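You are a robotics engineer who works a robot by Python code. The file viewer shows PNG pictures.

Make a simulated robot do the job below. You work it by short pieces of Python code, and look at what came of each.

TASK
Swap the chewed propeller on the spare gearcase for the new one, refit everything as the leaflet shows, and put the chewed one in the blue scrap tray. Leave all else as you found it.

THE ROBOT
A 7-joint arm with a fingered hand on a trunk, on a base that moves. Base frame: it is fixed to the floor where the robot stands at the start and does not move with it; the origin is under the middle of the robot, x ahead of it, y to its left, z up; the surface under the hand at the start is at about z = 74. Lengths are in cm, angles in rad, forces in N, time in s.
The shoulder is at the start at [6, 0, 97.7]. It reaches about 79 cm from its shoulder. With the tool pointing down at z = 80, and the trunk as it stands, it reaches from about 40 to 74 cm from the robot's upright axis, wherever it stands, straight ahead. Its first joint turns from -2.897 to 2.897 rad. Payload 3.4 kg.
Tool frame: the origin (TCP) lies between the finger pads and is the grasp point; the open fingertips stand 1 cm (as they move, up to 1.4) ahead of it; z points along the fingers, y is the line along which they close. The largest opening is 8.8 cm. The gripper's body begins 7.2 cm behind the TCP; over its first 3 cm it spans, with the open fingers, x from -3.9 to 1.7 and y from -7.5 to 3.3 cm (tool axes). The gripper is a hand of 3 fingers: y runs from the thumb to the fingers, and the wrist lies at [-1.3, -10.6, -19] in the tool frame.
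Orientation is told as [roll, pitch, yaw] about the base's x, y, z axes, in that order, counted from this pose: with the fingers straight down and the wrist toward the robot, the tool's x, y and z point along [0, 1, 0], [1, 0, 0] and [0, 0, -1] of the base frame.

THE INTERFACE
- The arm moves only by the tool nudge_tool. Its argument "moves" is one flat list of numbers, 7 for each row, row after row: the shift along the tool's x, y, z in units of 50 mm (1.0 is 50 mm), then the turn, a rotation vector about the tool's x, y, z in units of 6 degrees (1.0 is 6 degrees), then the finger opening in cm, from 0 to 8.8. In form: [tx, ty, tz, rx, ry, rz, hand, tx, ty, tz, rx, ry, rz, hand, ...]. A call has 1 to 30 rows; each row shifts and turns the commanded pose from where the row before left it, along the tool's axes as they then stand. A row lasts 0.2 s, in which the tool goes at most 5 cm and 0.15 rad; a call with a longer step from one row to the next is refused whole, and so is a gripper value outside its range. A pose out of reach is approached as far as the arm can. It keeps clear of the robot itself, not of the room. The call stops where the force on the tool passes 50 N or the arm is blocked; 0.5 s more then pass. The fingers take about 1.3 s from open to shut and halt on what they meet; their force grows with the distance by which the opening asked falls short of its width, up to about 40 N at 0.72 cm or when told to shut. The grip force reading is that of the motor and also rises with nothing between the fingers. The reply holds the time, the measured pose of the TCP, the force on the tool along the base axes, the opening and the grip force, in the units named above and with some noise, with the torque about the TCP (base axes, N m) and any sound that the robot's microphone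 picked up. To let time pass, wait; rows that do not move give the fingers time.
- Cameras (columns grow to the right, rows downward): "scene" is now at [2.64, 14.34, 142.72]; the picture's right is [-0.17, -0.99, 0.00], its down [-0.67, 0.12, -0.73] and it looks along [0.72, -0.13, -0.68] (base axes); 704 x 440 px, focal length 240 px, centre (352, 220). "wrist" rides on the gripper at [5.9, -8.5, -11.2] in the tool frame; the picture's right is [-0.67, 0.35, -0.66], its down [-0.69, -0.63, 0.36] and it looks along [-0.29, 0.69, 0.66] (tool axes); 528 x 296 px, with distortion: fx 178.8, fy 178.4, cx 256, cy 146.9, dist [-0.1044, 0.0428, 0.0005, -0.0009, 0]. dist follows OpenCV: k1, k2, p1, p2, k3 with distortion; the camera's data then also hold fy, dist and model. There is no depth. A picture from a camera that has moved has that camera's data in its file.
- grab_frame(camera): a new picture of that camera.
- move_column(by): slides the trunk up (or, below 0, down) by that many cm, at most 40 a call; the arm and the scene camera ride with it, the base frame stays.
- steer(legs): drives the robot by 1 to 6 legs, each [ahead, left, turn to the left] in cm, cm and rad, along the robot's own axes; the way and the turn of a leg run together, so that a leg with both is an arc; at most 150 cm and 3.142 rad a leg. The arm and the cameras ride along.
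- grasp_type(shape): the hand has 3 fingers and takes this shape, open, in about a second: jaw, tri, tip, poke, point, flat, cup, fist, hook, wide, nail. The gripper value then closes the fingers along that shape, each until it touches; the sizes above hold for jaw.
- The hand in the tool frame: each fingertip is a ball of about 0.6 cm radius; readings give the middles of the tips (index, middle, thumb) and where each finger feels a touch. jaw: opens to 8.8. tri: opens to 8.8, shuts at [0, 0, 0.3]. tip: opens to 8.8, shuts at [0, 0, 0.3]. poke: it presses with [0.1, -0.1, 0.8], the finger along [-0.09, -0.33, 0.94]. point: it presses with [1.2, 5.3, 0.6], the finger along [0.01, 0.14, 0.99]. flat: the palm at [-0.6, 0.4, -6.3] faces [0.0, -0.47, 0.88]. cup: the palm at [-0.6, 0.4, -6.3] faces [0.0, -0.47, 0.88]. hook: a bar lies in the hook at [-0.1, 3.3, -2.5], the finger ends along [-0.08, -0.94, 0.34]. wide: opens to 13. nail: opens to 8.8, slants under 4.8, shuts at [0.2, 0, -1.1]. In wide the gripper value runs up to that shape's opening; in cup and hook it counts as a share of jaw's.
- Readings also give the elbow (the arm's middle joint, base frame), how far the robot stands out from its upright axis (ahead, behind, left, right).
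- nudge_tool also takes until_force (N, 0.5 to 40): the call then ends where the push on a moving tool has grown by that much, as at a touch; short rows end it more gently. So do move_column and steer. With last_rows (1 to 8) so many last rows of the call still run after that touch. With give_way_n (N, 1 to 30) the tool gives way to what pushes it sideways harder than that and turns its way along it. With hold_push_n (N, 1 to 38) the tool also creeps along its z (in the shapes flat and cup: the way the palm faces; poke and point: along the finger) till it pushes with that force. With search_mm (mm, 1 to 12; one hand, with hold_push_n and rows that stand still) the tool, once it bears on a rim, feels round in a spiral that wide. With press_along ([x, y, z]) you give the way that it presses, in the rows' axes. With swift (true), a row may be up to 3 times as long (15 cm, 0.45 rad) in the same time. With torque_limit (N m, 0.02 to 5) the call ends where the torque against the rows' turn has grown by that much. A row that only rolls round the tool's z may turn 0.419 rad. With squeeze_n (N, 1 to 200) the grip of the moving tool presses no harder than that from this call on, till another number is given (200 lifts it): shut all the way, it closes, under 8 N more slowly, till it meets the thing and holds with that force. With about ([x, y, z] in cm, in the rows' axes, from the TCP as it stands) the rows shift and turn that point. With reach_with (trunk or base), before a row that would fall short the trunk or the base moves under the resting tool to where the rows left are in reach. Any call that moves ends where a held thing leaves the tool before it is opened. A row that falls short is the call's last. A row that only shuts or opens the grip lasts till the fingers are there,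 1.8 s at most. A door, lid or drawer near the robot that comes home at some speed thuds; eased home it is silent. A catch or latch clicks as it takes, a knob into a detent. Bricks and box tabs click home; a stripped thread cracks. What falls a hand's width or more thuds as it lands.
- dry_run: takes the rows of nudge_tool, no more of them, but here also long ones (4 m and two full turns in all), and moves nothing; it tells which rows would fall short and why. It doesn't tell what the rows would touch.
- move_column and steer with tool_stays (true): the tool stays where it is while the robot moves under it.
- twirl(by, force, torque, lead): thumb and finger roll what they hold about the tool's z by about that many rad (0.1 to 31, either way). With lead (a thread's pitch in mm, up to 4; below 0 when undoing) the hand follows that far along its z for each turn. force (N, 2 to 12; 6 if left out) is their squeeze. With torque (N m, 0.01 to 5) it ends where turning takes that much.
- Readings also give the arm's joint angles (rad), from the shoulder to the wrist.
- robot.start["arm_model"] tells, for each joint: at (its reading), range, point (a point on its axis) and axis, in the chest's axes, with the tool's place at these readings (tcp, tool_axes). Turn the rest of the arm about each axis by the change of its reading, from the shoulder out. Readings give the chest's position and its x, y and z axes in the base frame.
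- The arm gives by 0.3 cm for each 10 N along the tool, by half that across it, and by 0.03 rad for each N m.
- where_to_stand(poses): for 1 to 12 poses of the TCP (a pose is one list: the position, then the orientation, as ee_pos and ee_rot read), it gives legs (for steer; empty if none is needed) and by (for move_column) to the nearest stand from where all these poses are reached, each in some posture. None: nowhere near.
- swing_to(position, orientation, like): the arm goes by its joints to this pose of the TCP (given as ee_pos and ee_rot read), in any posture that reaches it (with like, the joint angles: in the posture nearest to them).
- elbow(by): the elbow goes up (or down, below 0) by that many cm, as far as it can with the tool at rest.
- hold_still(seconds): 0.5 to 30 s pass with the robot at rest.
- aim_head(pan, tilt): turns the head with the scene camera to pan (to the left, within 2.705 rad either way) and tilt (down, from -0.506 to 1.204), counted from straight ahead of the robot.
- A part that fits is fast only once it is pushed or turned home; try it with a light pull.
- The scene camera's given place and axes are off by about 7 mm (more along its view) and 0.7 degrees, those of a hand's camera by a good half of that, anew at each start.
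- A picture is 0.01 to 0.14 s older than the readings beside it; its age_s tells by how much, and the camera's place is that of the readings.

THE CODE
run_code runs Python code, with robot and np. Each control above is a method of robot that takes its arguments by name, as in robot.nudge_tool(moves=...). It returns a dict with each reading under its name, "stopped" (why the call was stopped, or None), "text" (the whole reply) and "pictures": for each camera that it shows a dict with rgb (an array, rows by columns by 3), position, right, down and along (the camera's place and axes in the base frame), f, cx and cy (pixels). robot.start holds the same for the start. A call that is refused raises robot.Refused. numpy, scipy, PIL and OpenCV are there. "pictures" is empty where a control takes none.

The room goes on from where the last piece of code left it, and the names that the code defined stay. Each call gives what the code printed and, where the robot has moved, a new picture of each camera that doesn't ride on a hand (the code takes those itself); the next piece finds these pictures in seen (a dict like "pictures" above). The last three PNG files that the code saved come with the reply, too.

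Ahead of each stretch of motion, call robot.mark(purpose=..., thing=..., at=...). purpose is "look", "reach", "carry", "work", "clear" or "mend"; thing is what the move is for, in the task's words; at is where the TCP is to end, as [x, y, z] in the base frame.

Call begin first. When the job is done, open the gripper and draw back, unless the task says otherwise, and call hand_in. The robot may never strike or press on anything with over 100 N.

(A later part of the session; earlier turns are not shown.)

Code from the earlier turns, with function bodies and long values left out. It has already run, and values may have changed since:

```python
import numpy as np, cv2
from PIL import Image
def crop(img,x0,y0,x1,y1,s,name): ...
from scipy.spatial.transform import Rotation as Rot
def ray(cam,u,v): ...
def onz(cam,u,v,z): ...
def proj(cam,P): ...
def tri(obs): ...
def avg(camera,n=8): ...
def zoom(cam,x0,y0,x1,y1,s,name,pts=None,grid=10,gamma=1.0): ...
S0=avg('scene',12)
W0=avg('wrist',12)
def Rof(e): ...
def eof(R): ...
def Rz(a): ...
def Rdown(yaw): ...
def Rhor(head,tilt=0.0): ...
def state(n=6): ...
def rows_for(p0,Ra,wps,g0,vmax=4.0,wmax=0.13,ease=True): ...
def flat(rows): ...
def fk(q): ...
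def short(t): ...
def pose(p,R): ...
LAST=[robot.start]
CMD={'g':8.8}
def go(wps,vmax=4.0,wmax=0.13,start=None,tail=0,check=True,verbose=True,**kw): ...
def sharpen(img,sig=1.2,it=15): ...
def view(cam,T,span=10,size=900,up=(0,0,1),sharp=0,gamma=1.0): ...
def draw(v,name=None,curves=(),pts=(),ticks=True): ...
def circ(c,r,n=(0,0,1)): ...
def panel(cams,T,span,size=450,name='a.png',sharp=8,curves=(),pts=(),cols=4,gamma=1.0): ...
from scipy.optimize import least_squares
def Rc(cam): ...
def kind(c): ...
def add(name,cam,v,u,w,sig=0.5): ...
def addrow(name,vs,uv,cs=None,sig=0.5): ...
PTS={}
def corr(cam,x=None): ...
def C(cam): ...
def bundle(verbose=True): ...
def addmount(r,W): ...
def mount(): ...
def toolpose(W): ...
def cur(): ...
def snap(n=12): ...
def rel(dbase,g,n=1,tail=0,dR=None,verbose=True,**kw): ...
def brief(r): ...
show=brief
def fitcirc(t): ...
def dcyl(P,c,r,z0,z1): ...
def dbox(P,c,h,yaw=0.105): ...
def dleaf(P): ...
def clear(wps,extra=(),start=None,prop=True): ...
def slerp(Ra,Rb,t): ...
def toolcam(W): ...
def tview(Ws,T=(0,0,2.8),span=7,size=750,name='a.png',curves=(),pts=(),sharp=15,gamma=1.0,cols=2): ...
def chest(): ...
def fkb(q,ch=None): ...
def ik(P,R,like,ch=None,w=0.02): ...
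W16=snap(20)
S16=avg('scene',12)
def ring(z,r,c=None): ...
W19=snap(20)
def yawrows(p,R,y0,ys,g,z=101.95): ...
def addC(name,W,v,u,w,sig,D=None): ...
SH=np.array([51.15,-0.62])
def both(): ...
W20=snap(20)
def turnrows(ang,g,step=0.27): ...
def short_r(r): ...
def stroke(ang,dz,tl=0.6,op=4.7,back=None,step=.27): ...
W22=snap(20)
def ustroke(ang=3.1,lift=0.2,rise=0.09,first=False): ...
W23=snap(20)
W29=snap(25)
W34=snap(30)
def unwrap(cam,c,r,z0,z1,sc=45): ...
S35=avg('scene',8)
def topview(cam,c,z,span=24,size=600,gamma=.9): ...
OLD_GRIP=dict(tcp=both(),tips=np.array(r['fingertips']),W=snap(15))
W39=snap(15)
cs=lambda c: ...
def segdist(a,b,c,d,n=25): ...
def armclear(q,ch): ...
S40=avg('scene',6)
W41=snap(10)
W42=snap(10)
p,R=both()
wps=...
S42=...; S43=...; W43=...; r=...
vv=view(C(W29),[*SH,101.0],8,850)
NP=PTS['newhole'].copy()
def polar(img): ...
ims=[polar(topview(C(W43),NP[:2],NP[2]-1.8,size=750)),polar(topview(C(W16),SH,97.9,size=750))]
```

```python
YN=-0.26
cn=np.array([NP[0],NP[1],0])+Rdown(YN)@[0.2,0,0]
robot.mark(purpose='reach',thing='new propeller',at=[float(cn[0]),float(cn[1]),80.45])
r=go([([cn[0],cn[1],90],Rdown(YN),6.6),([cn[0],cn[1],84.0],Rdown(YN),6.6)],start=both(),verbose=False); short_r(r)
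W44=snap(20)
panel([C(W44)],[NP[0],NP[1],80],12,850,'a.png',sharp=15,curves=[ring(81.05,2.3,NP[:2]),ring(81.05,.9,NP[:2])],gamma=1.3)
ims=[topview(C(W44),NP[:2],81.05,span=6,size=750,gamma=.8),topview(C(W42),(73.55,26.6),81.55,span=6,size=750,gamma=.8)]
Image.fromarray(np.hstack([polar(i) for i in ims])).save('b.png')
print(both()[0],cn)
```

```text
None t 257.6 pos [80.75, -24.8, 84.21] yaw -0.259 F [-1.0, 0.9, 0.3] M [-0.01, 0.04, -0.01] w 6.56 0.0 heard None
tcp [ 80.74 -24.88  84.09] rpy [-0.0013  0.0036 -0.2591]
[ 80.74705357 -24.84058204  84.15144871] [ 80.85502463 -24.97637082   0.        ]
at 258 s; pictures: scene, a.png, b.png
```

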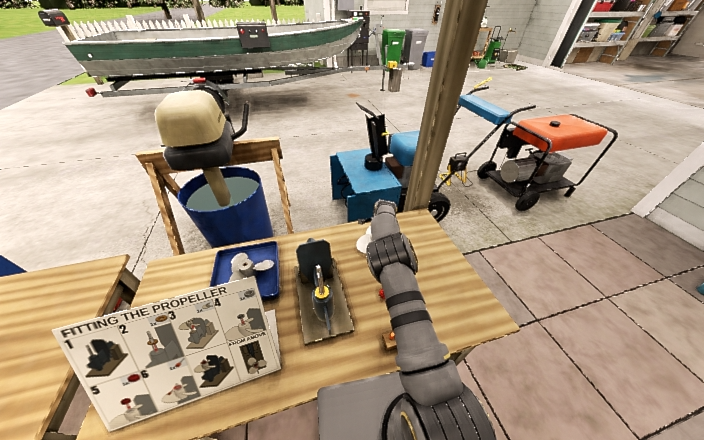

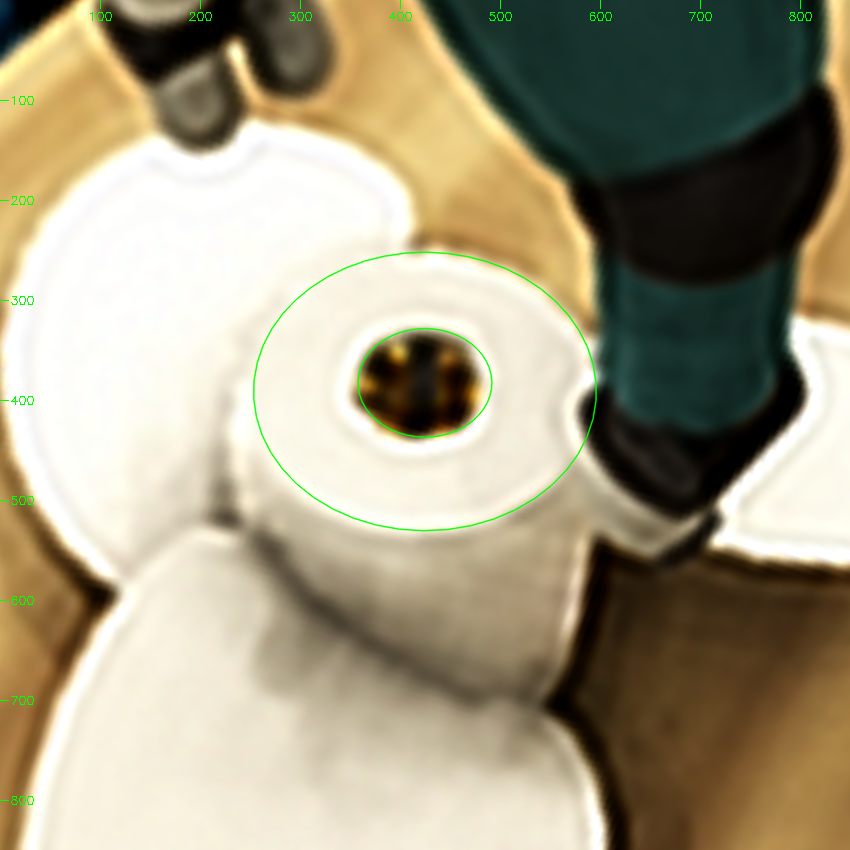

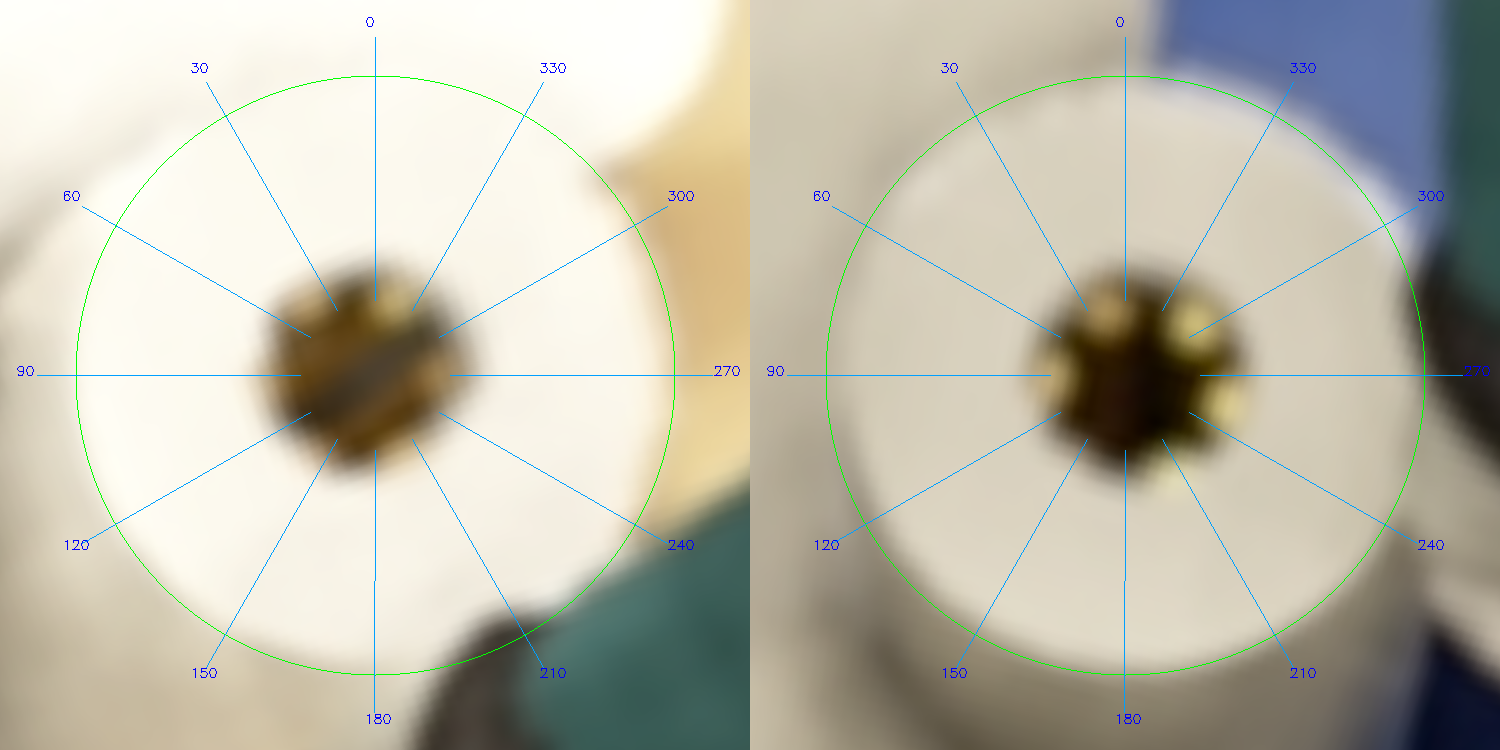

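```python
r=rel([0.12,-0.09,-3.65],[6.5,6.4,6.3,6.2,6.1,6.1,6.1],n=7,until_force=3)
r=robot.nudge_tool(moves=flat([[0]*6+[5.4]]+[[0]*7]*4),squeeze_n=26); LAST[0]=r; CMD['g']=0; show(r); print(fitcirc(r['fingertips']))
W45=snap(15); NEW_GRIP=dict(tcp=both())
robot.mark(purpose='carry',thing='new propeller onto the shaft',at=[51.1,-0.5,99.1])
r=robot.nudge_tool(moves=flat([[0,0,-.3/5,0,0,0,0],[0,0,-.8/5,0,0,0,0],[0,0,-1.5/5,0,0,0,0],[0,0,-1.4/5,0,0,0,0]])); LAST[0]=r; show(r)
W46=snap(25)
tview([W39,W46,OLD_GRIP['W'],W45],T=(0,0,2),span=16,size=750,gamma=1.1,sharp=10)
```

```text
stopped: None
clock: 259.6
ee_pos: [80.84, -25.03, 80.51]
ee_rot: [-0.005, 0.002, -0.259]
force: [0.7, 0.6, 0.4]
moment: [-0.02, 0.0, 0.0]
grip_width: 6.01
grasp_force: 0.1
fingertips: [[0.54, 3.7, 0.29], [-0.88, 3.74, 0.29], [0.07, -3.84, 0.2]]
touch: [-, [-1.34, 3.66, 1.03], -]
joint angles: [-0.066, 1.325, -0.435, 0.869, 0.586, 0.387, -0.133]
stops so far: 1
stopped: None
clock: 261.0
ee_pos: [80.93, -24.99, 80.58]
ee_rot: [-0.002, -0.001, -0.258]
force: [0.4, 2.3, 2.5]
mean force: [0.0, 1.2, 2.05]
moment: [-0.02, -0.03, 0.04]
grip_width: 4.23
grasp_force: 26.2
fingertips: [[0.58, 3.0, 0.3], [-0.87, 3.16, 0.33], [0.12, -2.87, 0.35]]
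touch: [[0.46, 2.79, 0.28], [-0.99, 2.91, 0.55], [0.07, -2.49, 0.25]]
joint angles: [-0.065, 1.325, -0.433, 0.869, 0.586, 0.387, -0.133]
stops so far: 1
(array([-0.47059388,  0.12930548]), np.float64(3.0568994925148747))
tcp [ 80.87 -24.97  80.4 ] rpy [-0.0038  0.0008 -0.2586]
stopped: None
clock: 262.3
ee_pos: [81.1, -25.2, 84.53]
ee_rot: [-0.002, 0.003, -0.259]
force: [-0.2, 0.0, -4.4]
moment: [0.01, 0.02, -0.03]
grip_width: 4.12
grasp_force: 26.5
fingertips: [[0.61, 2.95, 0.41], [-1.02, 3.24, 0.32], [-0.14, -2.81, 0.15]]
touch: [[0.5, 2.69, 0.35], [-1.02, 2.81, 0.26], [-0.12, -2.49, 0.19]]
joint angles: [-0.08, 1.22, -0.447, 0.93, 0.567, 0.436, -0.133]
stops so far: 1
tcp [ 80.9  -24.99  84.44] rpy [-0.0018  0.0032 -0.2594]
at 262 s; pictures: scene, a.png
```

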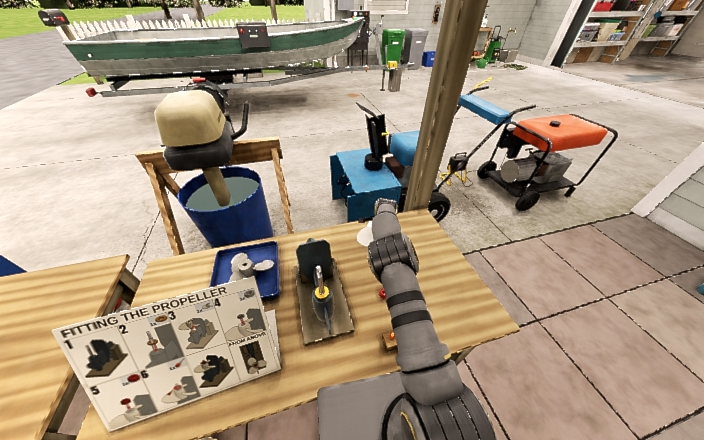

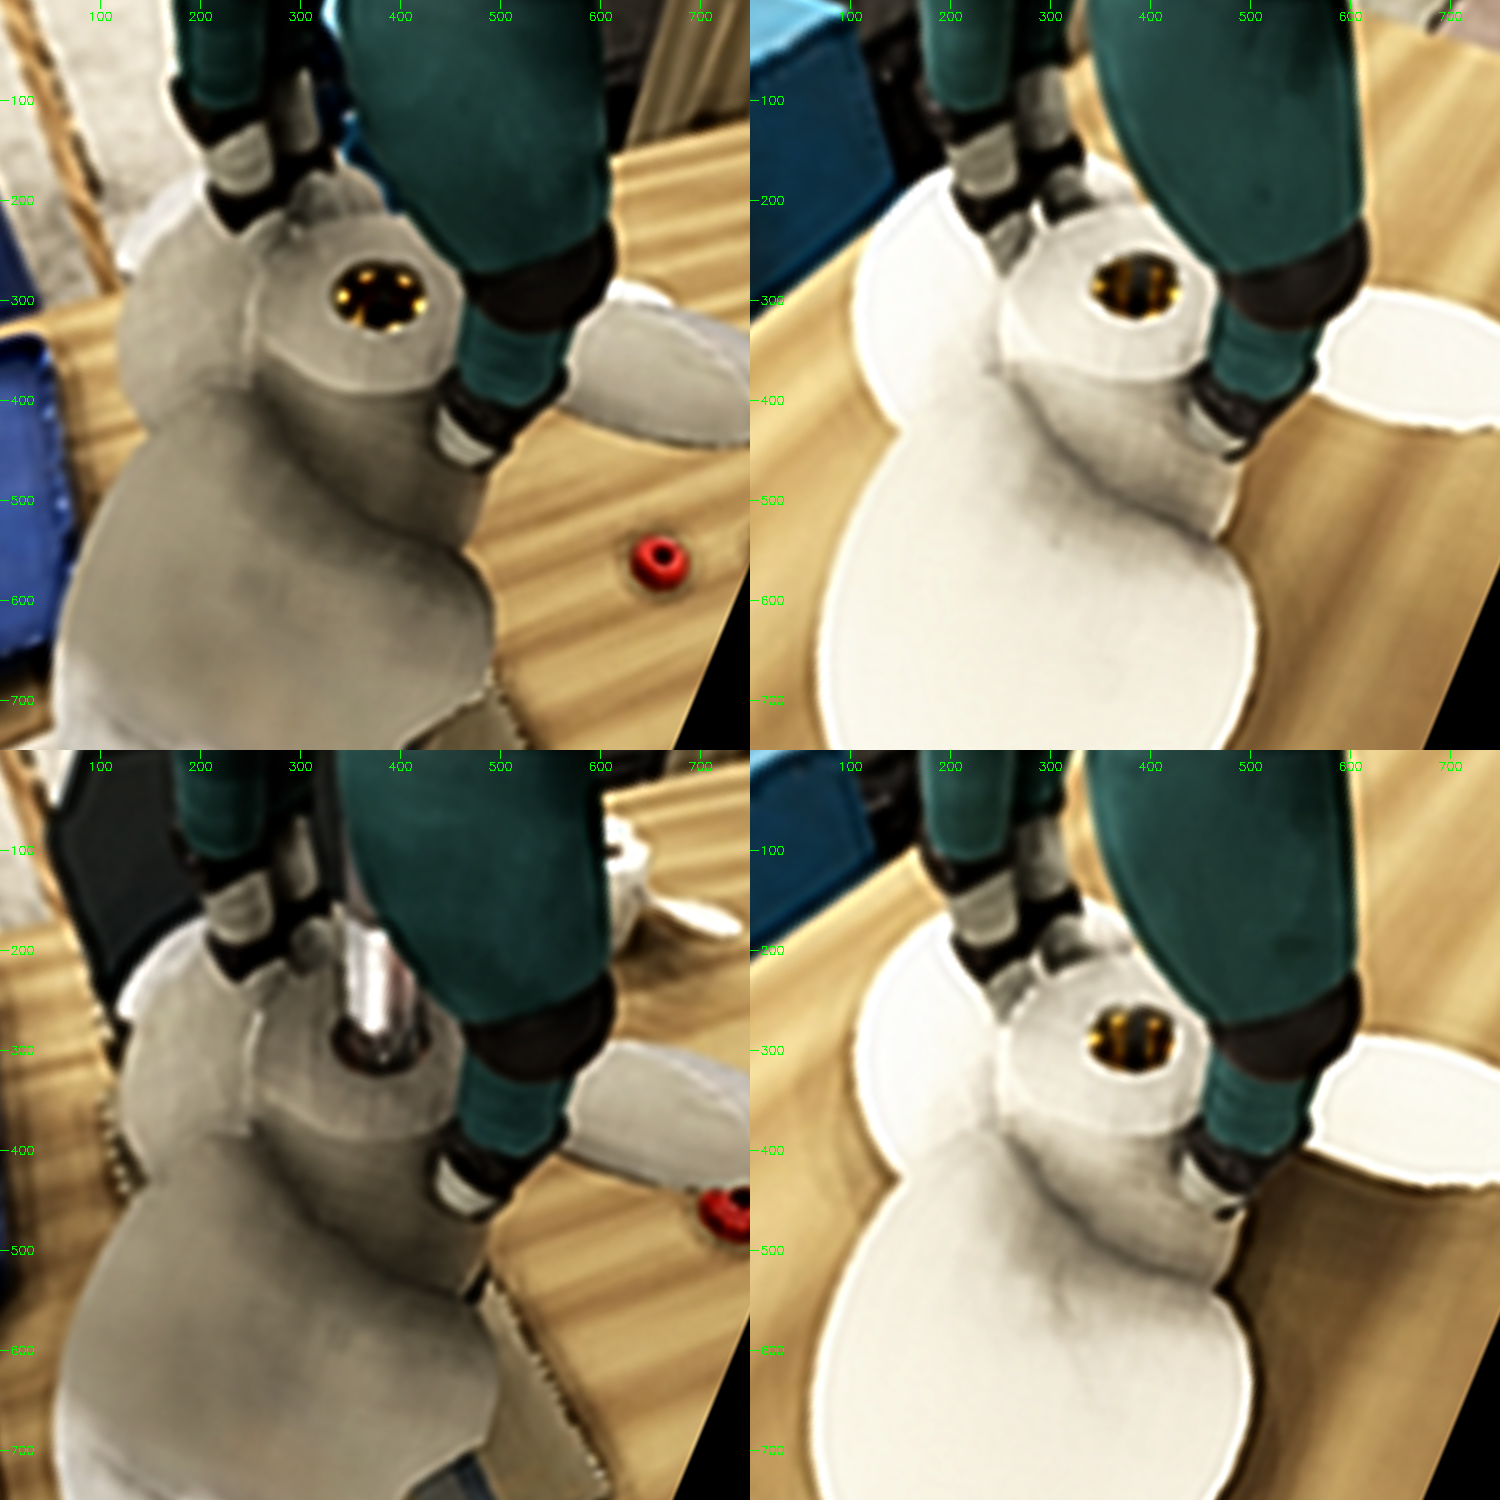

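```python
SH=np.array([51.14,-0.66])
YS=0.335; Rs=Rdown(YS); off=np.array([-0.44,0.17,0])
cs_=np.array([*SH,0])-Rs@off; print(cs_)
wps=[([79.5,-24.5,100],Rdown(-.2),0),([71,-19,112.5],Rdown(0),0),([56,-5,114.5],Rdown(.28),0),([cs_[0],cs_[1],114],Rs,0),([cs_[0],cs_[1],112.6],Rs,0)]
r=go(wps,start=both(),vmax=3.5,tail=2)
W47=snap(20); S47=avg('scene',10)
p,R=both(); print(p,eof(R))
hb=p+R@[off[0],off[1],6.7]; ht=p+R@[off[0],off[1],-.56]
cur_=[circ(hb,2.45),circ(ht,2.3),circ(ht,.9),(ring(104.5,.45),(255,255,0)),(np.array([[*SH,93],[*SH,104.5]]),(255,255,0))]
panel([C(W47),C(S47)],[*SH,106],22,850,'a.png',sharp=10,curves=cur_,gamma=1.2)
tview([W39,W47],T=(0,0,2),span=20,size=800,gamma=1.2,sharp=10,name='b.png')
```

```text
[50.83479181 -0.30035022  0.        ]
stopped: None
clock: 266.6
ee_pos: [50.7, -0.19, 112.71]
ee_rot: [-0.005, -0.002, 0.333]
force: [1.2, -0.2, -4.4]
mean force: [-0.33, 0.48, -4.92]
moment: [0.0, 0.04, 0.04]
grip_width: 4.08
grasp_force: 25.9
fingertips: [[0.56, 2.92, 0.23], [-0.94, 3.08, 0.33], [-0.14, -2.81, 0.15]]
touch: [[0.37, 2.72, 0.3], [-0.9, 2.77, 0.38], [-0.11, -2.44, 0.2]]
joint angles: [-0.709, -0.305, -0.215, 2.098, -0.241, 0.712, 0.283]
stops so far: 1
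tcp [ 50.7   -0.13 112.69] rpy [-0.0012 -0.0031  0.3321]
[ 50.69882264  -0.15808229 112.70222685] [-0.00309739 -0.00253148  0.33255767]
at 267 s; pictures: scene, a.png, b.png
```

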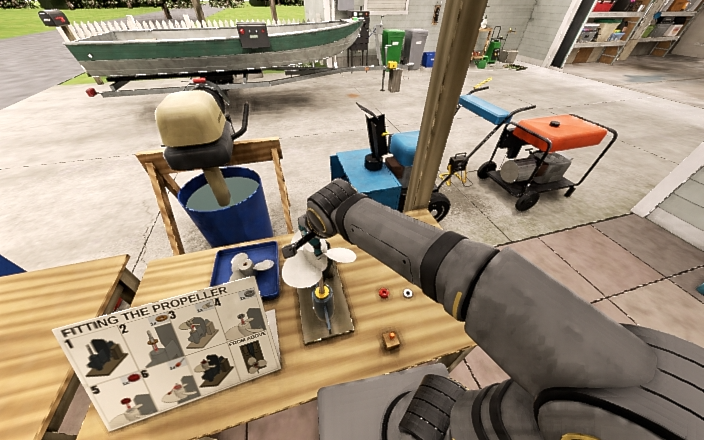

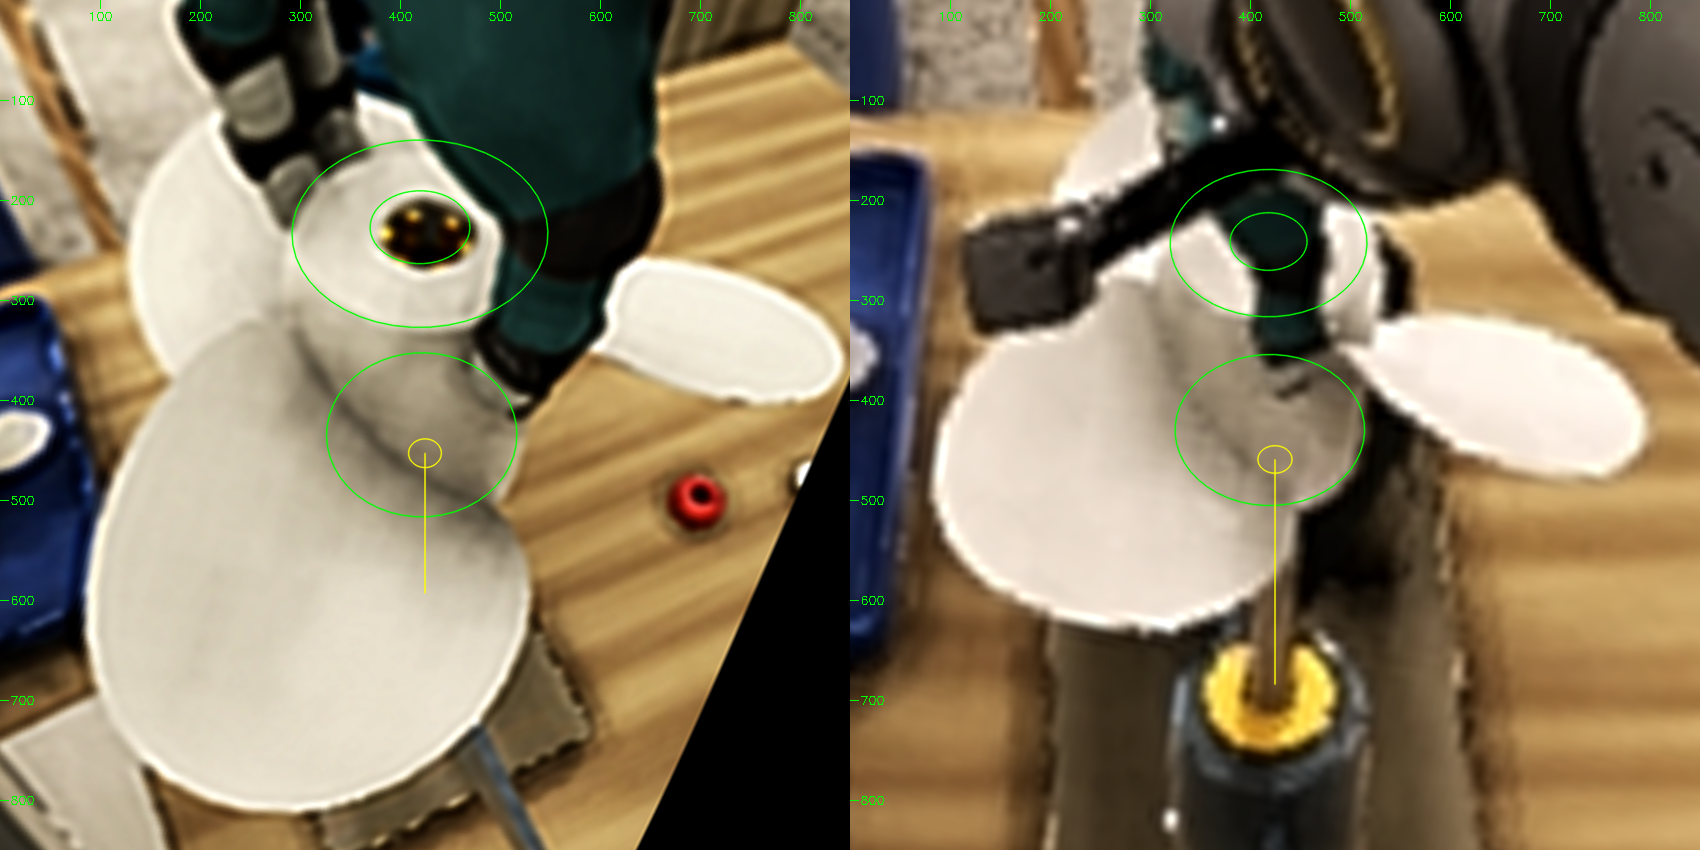

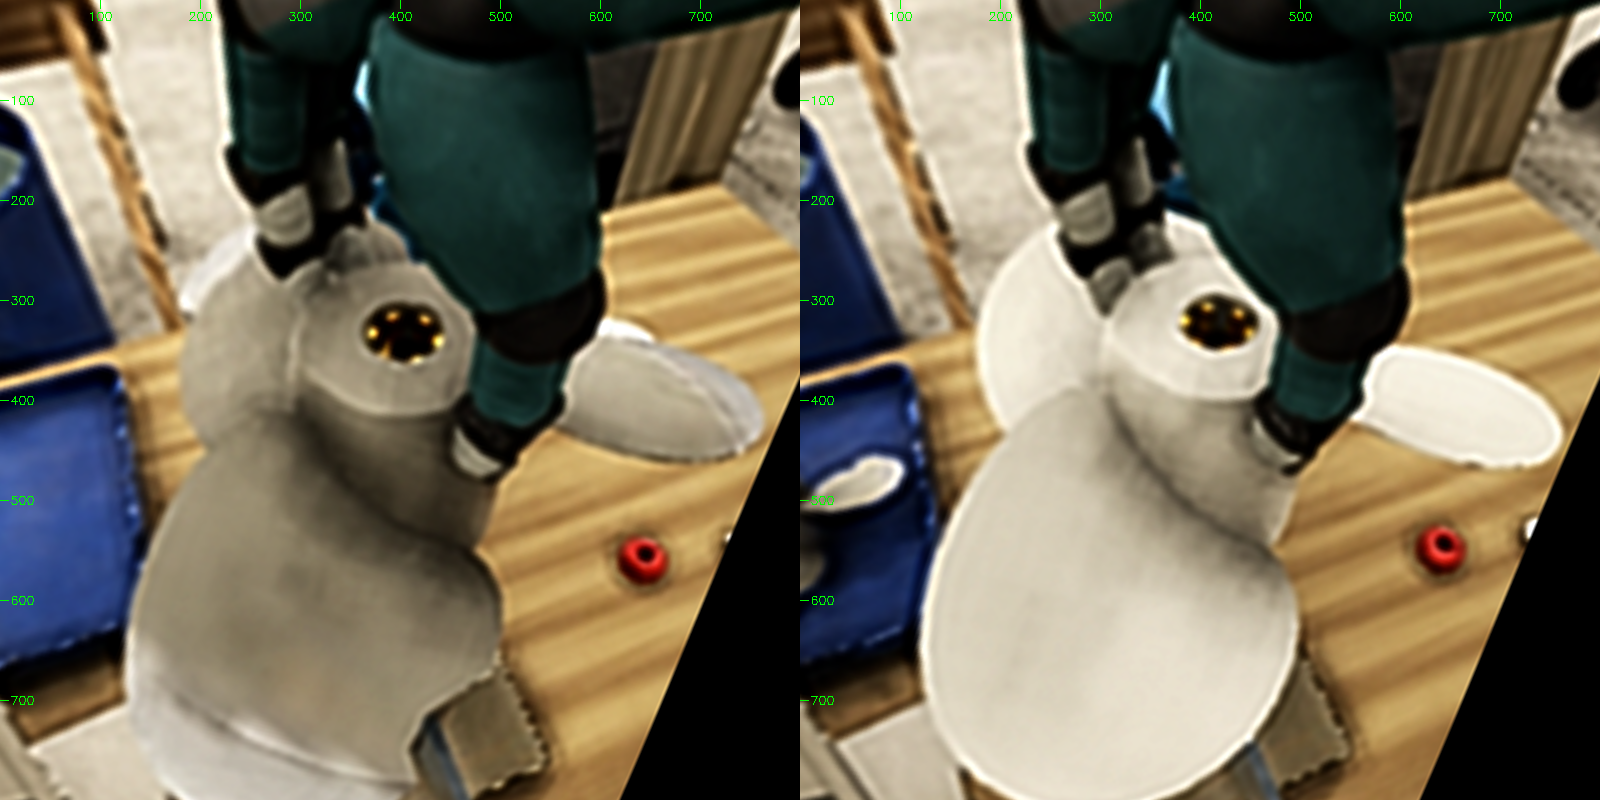

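```python
from scipy.interpolate import CubicSpline
from scipy.ndimage import map_coordinates, gaussian_filter
NK=11; tk=np.linspace(0,1,NK); tt=np.linspace(0.03,0.97,48)
r_=2.45+6.3*np.sin(np.pi*tk)**0.75; ph=np.radians(-50+ 98*(tk+0.07*np.sin(2*np.pi*tk)*-1)); z_=-1.9-4.9*tk+0.1*(r_-2.45)
K0=np.c_[r_*np.cos(ph),r_*np.sin(ph),z_]
def outline(K,t=tt):
    c=CubicSpline(tk,K)(t); return [c@Rz(k*2*np.pi/3).T for k in range(3)]
def edges(cam,curves,rng):
    B=gaussian_filter(cam['rgb'][...,2].astype(float),.4); B=(B/255)**2.2; out=[]
    for b,c in enumerate(curves):
        uv=proj(cam,c); tg=np.gradient(uv,axis=0); n=np.c_[tg[:,1],-tg[:,0]]; n/=np.linalg.norm(n,axis=1)[:,None]
        if np.mean(np.sum(n*(uv-uv.mean(0)),1))<0: n=-n
        s=np.arange(-rng-2,rng+2.01,.25)
        for i in range(len(c)):
            q=uv[i]+s[:,None]*n[i]
            if q.min()<1 or q[:,0].max()>B.shape[1]-2 or q[:,1].max()>B.shape[0]-2: continue
            v=map_coordinates(B,[q[:,1],q[:,0]],order=1)**(1/2.2); g=-np.gradient(v); g[:8]=g[-8:]=0; k=g.argmax()
            vin,vout=v[max(k-8,0)],v[min(k+8,len(s)-1)]
            if vin>.66 and vin-vout>.2:
                w=np.clip(g[k-5:k+6],0,None)**2; out.append((b,i,uv[i]+n[i]*(s[k-5:k+6]*w).sum()/w.sum(),n[i]))
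    return out
views=[C(c) for c in (W43,W44,W45,S16,S43,S40,S0,W19)]
c0=np.array([80.83,-25.13,81.05]); K=K0.copy(); sh=np.zeros((len(views),2))
for rng in (7,5,4,3,2,2):
    E=[edges(v,[c+c0 for c in outline(K)],rng*(1 if i<3 else .5)) for i,v in enumerate(views)]
    def res(x):
        Kx=x[:NK*3].reshape(NK,3); s=x[NK*3:].reshape(-1,2); o=outline(Kx); out=[]
        for v,e,ss in zip(views,E,s):
            uv=[proj(v,c+c0)+ss for c in o]; out+= [ (uv[b][i]-q)@n/.4 for b,i,q,n in e]
        return np.r_[out,(Kx-K0).ravel()/1.2,np.diff(Kx-K0,2,axis=0).ravel()/.5,s.ravel()/.6]
    s=least_squares(res,np.r_[K.ravel(),sh.ravel()],loss='cauchy'); K=s.x[:NK*3].reshape(NK,3); sh=s.x[NK*3:].reshape(-1,2)
    print(rng,[len(e) for e in E],np.median(np.abs(s.fun[:sum(map(len,E))]))*.4)
print(K.round(2),sh.round(1))
panel(views[:6],c0-[0,0,3],24,560,'a.png',sharp=0,curves=[(c+c0,(255,0,0)) for c in outline(K)],cols=3)
```

```text
7 [135, 105, 77, 127, 133, 131, 130, 117] 0.17249441420404013
5 [136, 115, 93, 126, 119, 129, 124, 107] 0.18973086776401915
4 [135, 118, 90, 128, 119, 131, 125, 110] 0.15989969514433233
3 [135, 114, 90, 129, 120, 132, 126, 109] 0.13188109707443865
2 [134, 101, 75, 126, 119, 130, 124, 95] 0.12018469988875023
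2 [134, 106, 82, 127, 120, 130, 124, 106] 0.11532680244353195
[[ 1.73 -2.29 -1.06]
 [ 3.74 -3.92 -1.8 ]
 [ 5.91 -4.29 -2.53]
 [ 7.78 -3.85 -3.17]
 [ 9.16 -2.6  -3.62]
 [ 9.55 -0.62 -4.29]
 [ 8.77  1.26 -4.97]
 [ 7.17  2.71 -5.52]
 [ 5.35  3.42 -5.99]
 [ 3.49  3.49 -6.55]
 [ 1.2   2.55 -6.87]] [[ 0.8  0. ]
 [ 1.6 -0.9]
 [ 1.6  0.3]
 [ 0.3 -0.6]
 [-0.  -0.5]
 [ 0.2 -0.5]
 [ 0.1 -0.6]
 [ 0.3 -0.7]]
at 267 s; pictures: a.png
```

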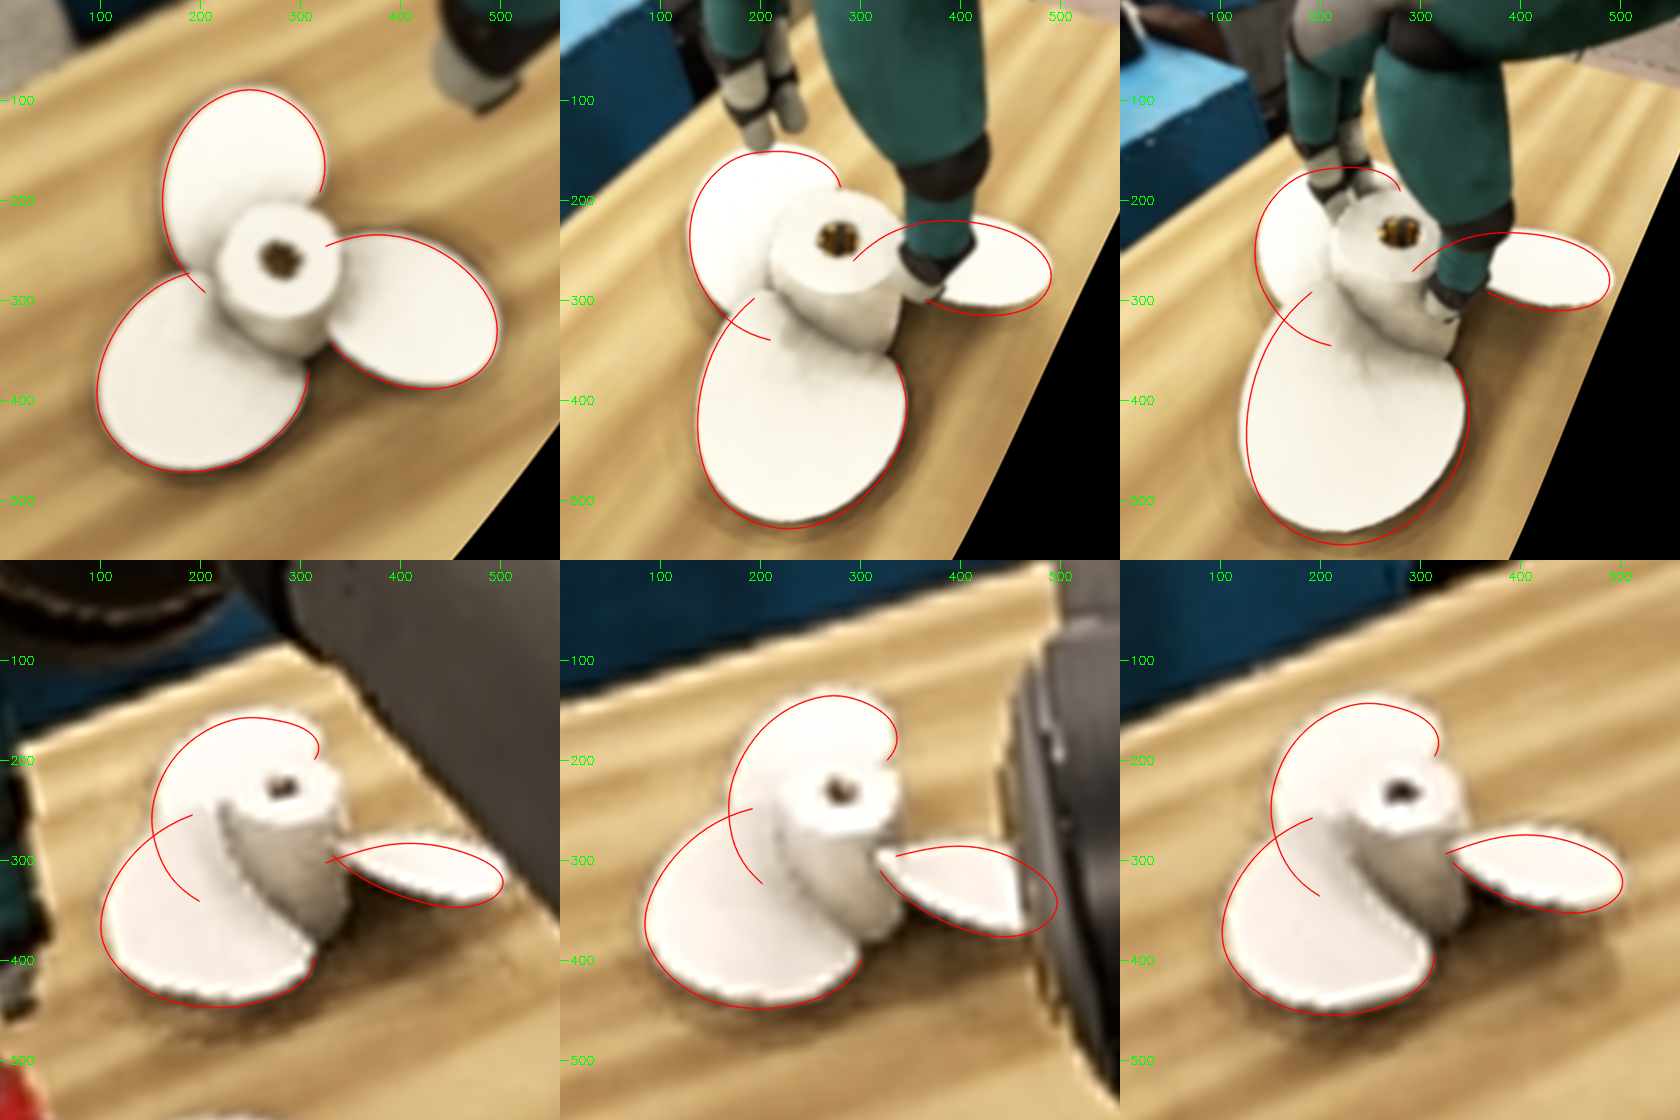

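```python
def holepx(W,guess,r=7):
    u,v=proj(C(W),guess)[0]; img=W['rgb'].astype(float); B=img[...,2]
    for it in range(3):
        y,x=np.mgrid[int(v)-16:int(v)+17,int(u)-16:int(u)+17]; b=B[y,x]; m=np.hypot(x-u,y-v)<r+6
        hi=np.percentile(b[m],75); lo=np.percentile(b[m],5); w=np.clip((hi*.9-b)/(hi*.9-lo-.3*(hi-lo)),0,1)*m
        n,lab=cv2.connectedComponents((w>.3).astype(np.uint8)); k=lab[16,16]; mk=cv2.dilate((lab==k).astype(np.uint8),np.ones((3,3)))
        w=w*mk; u,v=(w*x).sum()/w.sum(),(w*y).sum()/w.sum()
    return np.array([u,v])
def fitprop(cams,T0,Rp0,hole=None,shift=.3):
    x=np.zeros(6+2*len(cams)); o=outline(K)
    def pose(x): return T0+x[:3],Rot.from_rotvec(x[3:6]).as_matrix()@Rp0
    for rng in (7,5,3,2,2):
        T,Rr=pose(x); E=[edges(v,[c@Rr.T+T for c in o],rng*(1 if kind(v)=='w' else .5)) for v in cams]
        def res(x):
            T,Rr=pose(x); out=[]
            for j,(v,e) in enumerate(zip(cams,E)):
                uv=[proj(v,c@Rr.T+T)+x[6+2*j:8+2*j] for c in o]; out+=[(uv[b][i]-q)@n/.5 for b,i,q,n in e]
            if hole is not None: out+=list((proj(cams[0],T)[0]+x[6:8]-hole)/.15)*3
            return np.r_[out,x[6:]/shift,x[2]/.2]
        s=least_squares(res,x,loss='cauchy'); x=s.x
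    T,Rr=pose(x); print('n',[len(e) for e in E],'med',round(np.median(np.abs(s.fun))*.5,2),'shifts',x[6:].round(2)); return T,Rr
p,R=W47['tcp']; T0=p+R@[-.5,.15,-.56]
h=holepx(W47,T0); print(h,proj(C(W47),T0))
for cams_ in ([C(W47)],[C(W47),C(S47)]):
    T,Rr=fitprop(cams_,T0,Rz(.592),h)
    print('top',T.round(2),'bottom',(T+Rr@[0,0,-7.2]).round(2),'tilt,yaw',Rot.from_matrix(Rr).as_euler('xyz').round(3),'tool',(R.T@(T-p)).round(2))
panel([C(W47),C(S47)],[*SH,107],24,850,'a.png',sharp=0,curves=[(c@Rr.T+T,(255,0,0)) for c in outline(K)]+[circ(T,.88,Rr[:,2]),circ(T+Rr@[0,0,-7.2],2.45,Rr[:,2])])
for W,T0_,yw in [(W45,c0,0),(W46,c0+[.1,0,4],0)]:
    h_=holepx(W,T0_); T_,R_=fitprop([C(W)],T0_,Rz(yw),h_); pp,RR=W['tcp']; print(T_.round(2),Rot.from_matrix(R_).as_euler('xyz').round(3),(RR.T@(T_-pp)).round(2))
```

```text
[256.68436449 185.43736895] [[257.95689813 183.25812424]]
n [91] med 0.26 shifts [0.09 0.07]
top [ 51.14  -0.71 113.5 ] bottom [ 50.92  -0.17 106.32] tilt,yaw [ 0.08  -0.008  0.506] tool [-0.69  0.24 -0.8 ]
n [91, 93] med 0.21 shifts [ 0.1   0.07 -0.37  0.05]
top [ 51.14  -0.7  113.49] bottom [ 50.91  -0.18 106.32] tilt,yaw [ 0.078 -0.007  0.505] tool [-0.68  0.23 -0.8 ]
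n [104] med 0.18 shifts [-0.03  0.  ]
[ 80.97 -25.3   81.34] [-0.005 -0.001 -0.04 ] [-0.29  0.18 -0.94]
n [103] med 0.24 shifts [-0.01  0.02]
[ 81.02 -25.47  85.34] [ 0.021  0.004 -0.023] [-0.43  0.23 -0.9 ]
at 267 s; pictures: a.png
```

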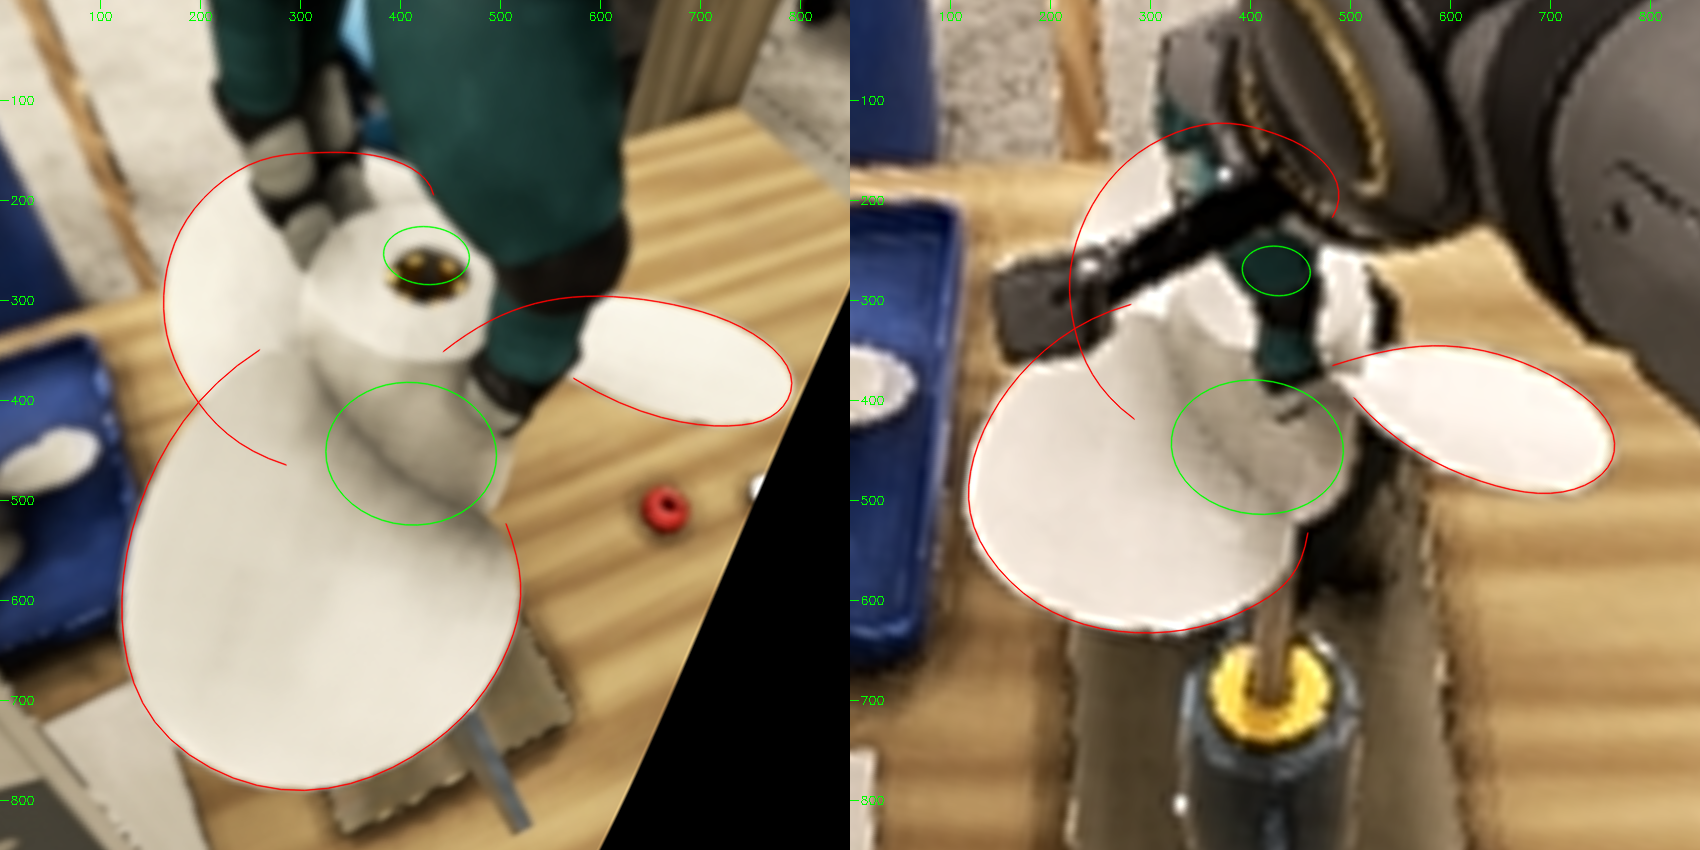

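```python
def edges2(cam,curves,rng):
    im=cam['rgb'].astype(float); sat=(im.max(2)-im.min(2))/(im.max(2)+10); val=im.mean(2)/255
    B=gaussian_filter(np.clip((0.36-sat)/.16,0,1)*np.clip((val-.25)/.2,0,1),.5); out=[]
    for b,c in enumerate(curves):
        uv=proj(cam,c); tg=np.gradient(uv,axis=0); n=np.c_[tg[:,1],-tg[:,0]]; n/=np.linalg.norm(n,axis=1)[:,None]
        if np.mean(np.sum(n*(uv-uv.mean(0)),1))<0: n=-n
        s=np.arange(-rng-2,rng+2.01,.25)
        for i in range(len(c)):
            q=uv[i]+s[:,None]*n[i]
            if q.min()<1 or q[:,0].max()>B.shape[1]-2 or q[:,1].max()>B.shape[0]-2: continue
            v=map_coordinates(B,[q[:,1],q[:,0]],order=1); g=-np.gradient(v); g[:8]=g[-8:]=0; k=g.argmax()
            if v[max(k-8,0)]-v[min(k+8,len(s)-1)]>.5: out.append((b,i,uv[i]+n[i]*s[k],n[i]))
    return out
o=outline(K); olds=[C(c) for c in (W16,W34,S35,W0,S16,W19)]; x=np.array([0.6,100.0])
for rng in (6,4,3,2):
    E=[edges2(v,[c@Rz(x[0]).T+[*SH,x[1]] for c in o],rng*(1 if kind(v)=='w' else .6)) for v in olds]
    def res(x):
        out=[]
        for v,e in zip(olds,E):
            uv=[proj(v,c@Rz(x[0]).T+[*SH,x[1]]) for c in o]; out+=[(uv[b][i]-q)@n/.7 for b,i,q,n in e if i<20 or i>40]
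        return np.array(out)
    s=least_squares(res,x,loss='cauchy'); x=s.x; print(x,len(s.fun),np.median(np.abs(s.fun)))
YAW_OLD=x[0]
panel(olds,[*SH,96],24,560,'a.png',sharp=0,curves=[(c@Rz(x[0]).T+[*SH,x[1]],(255,0,0)) for c in o],cols=3)
pp,RR=W39['tcp']
ims=[]
for W,Tt in ((W39,W39['tcp'][0]+W39['tcp'][1]@[-.22,.07,-.45]),(W47,T+Rr@[0,0,-.4])):
    c=C(W); c['rgb']=sharpen(W['rgb'],1.1,15); ims.append(polar(topview(c,Tt[:2],Tt[2],span=4,size=750,gamma=.7)))
Image.fromarray(np.hstack(ims)).save('b.png')
```

```text
[  0.60380956 100.38521511] 383 0.8579073716633292
[  0.60061606 100.37913138] 370 0.8085711050072426
[  0.60039028 100.37680249] 355 0.7202081265006498
[  0.59992155 100.37332235] 348 0.7304034730684796
at 267 s; pictures: a.png, b.png
```

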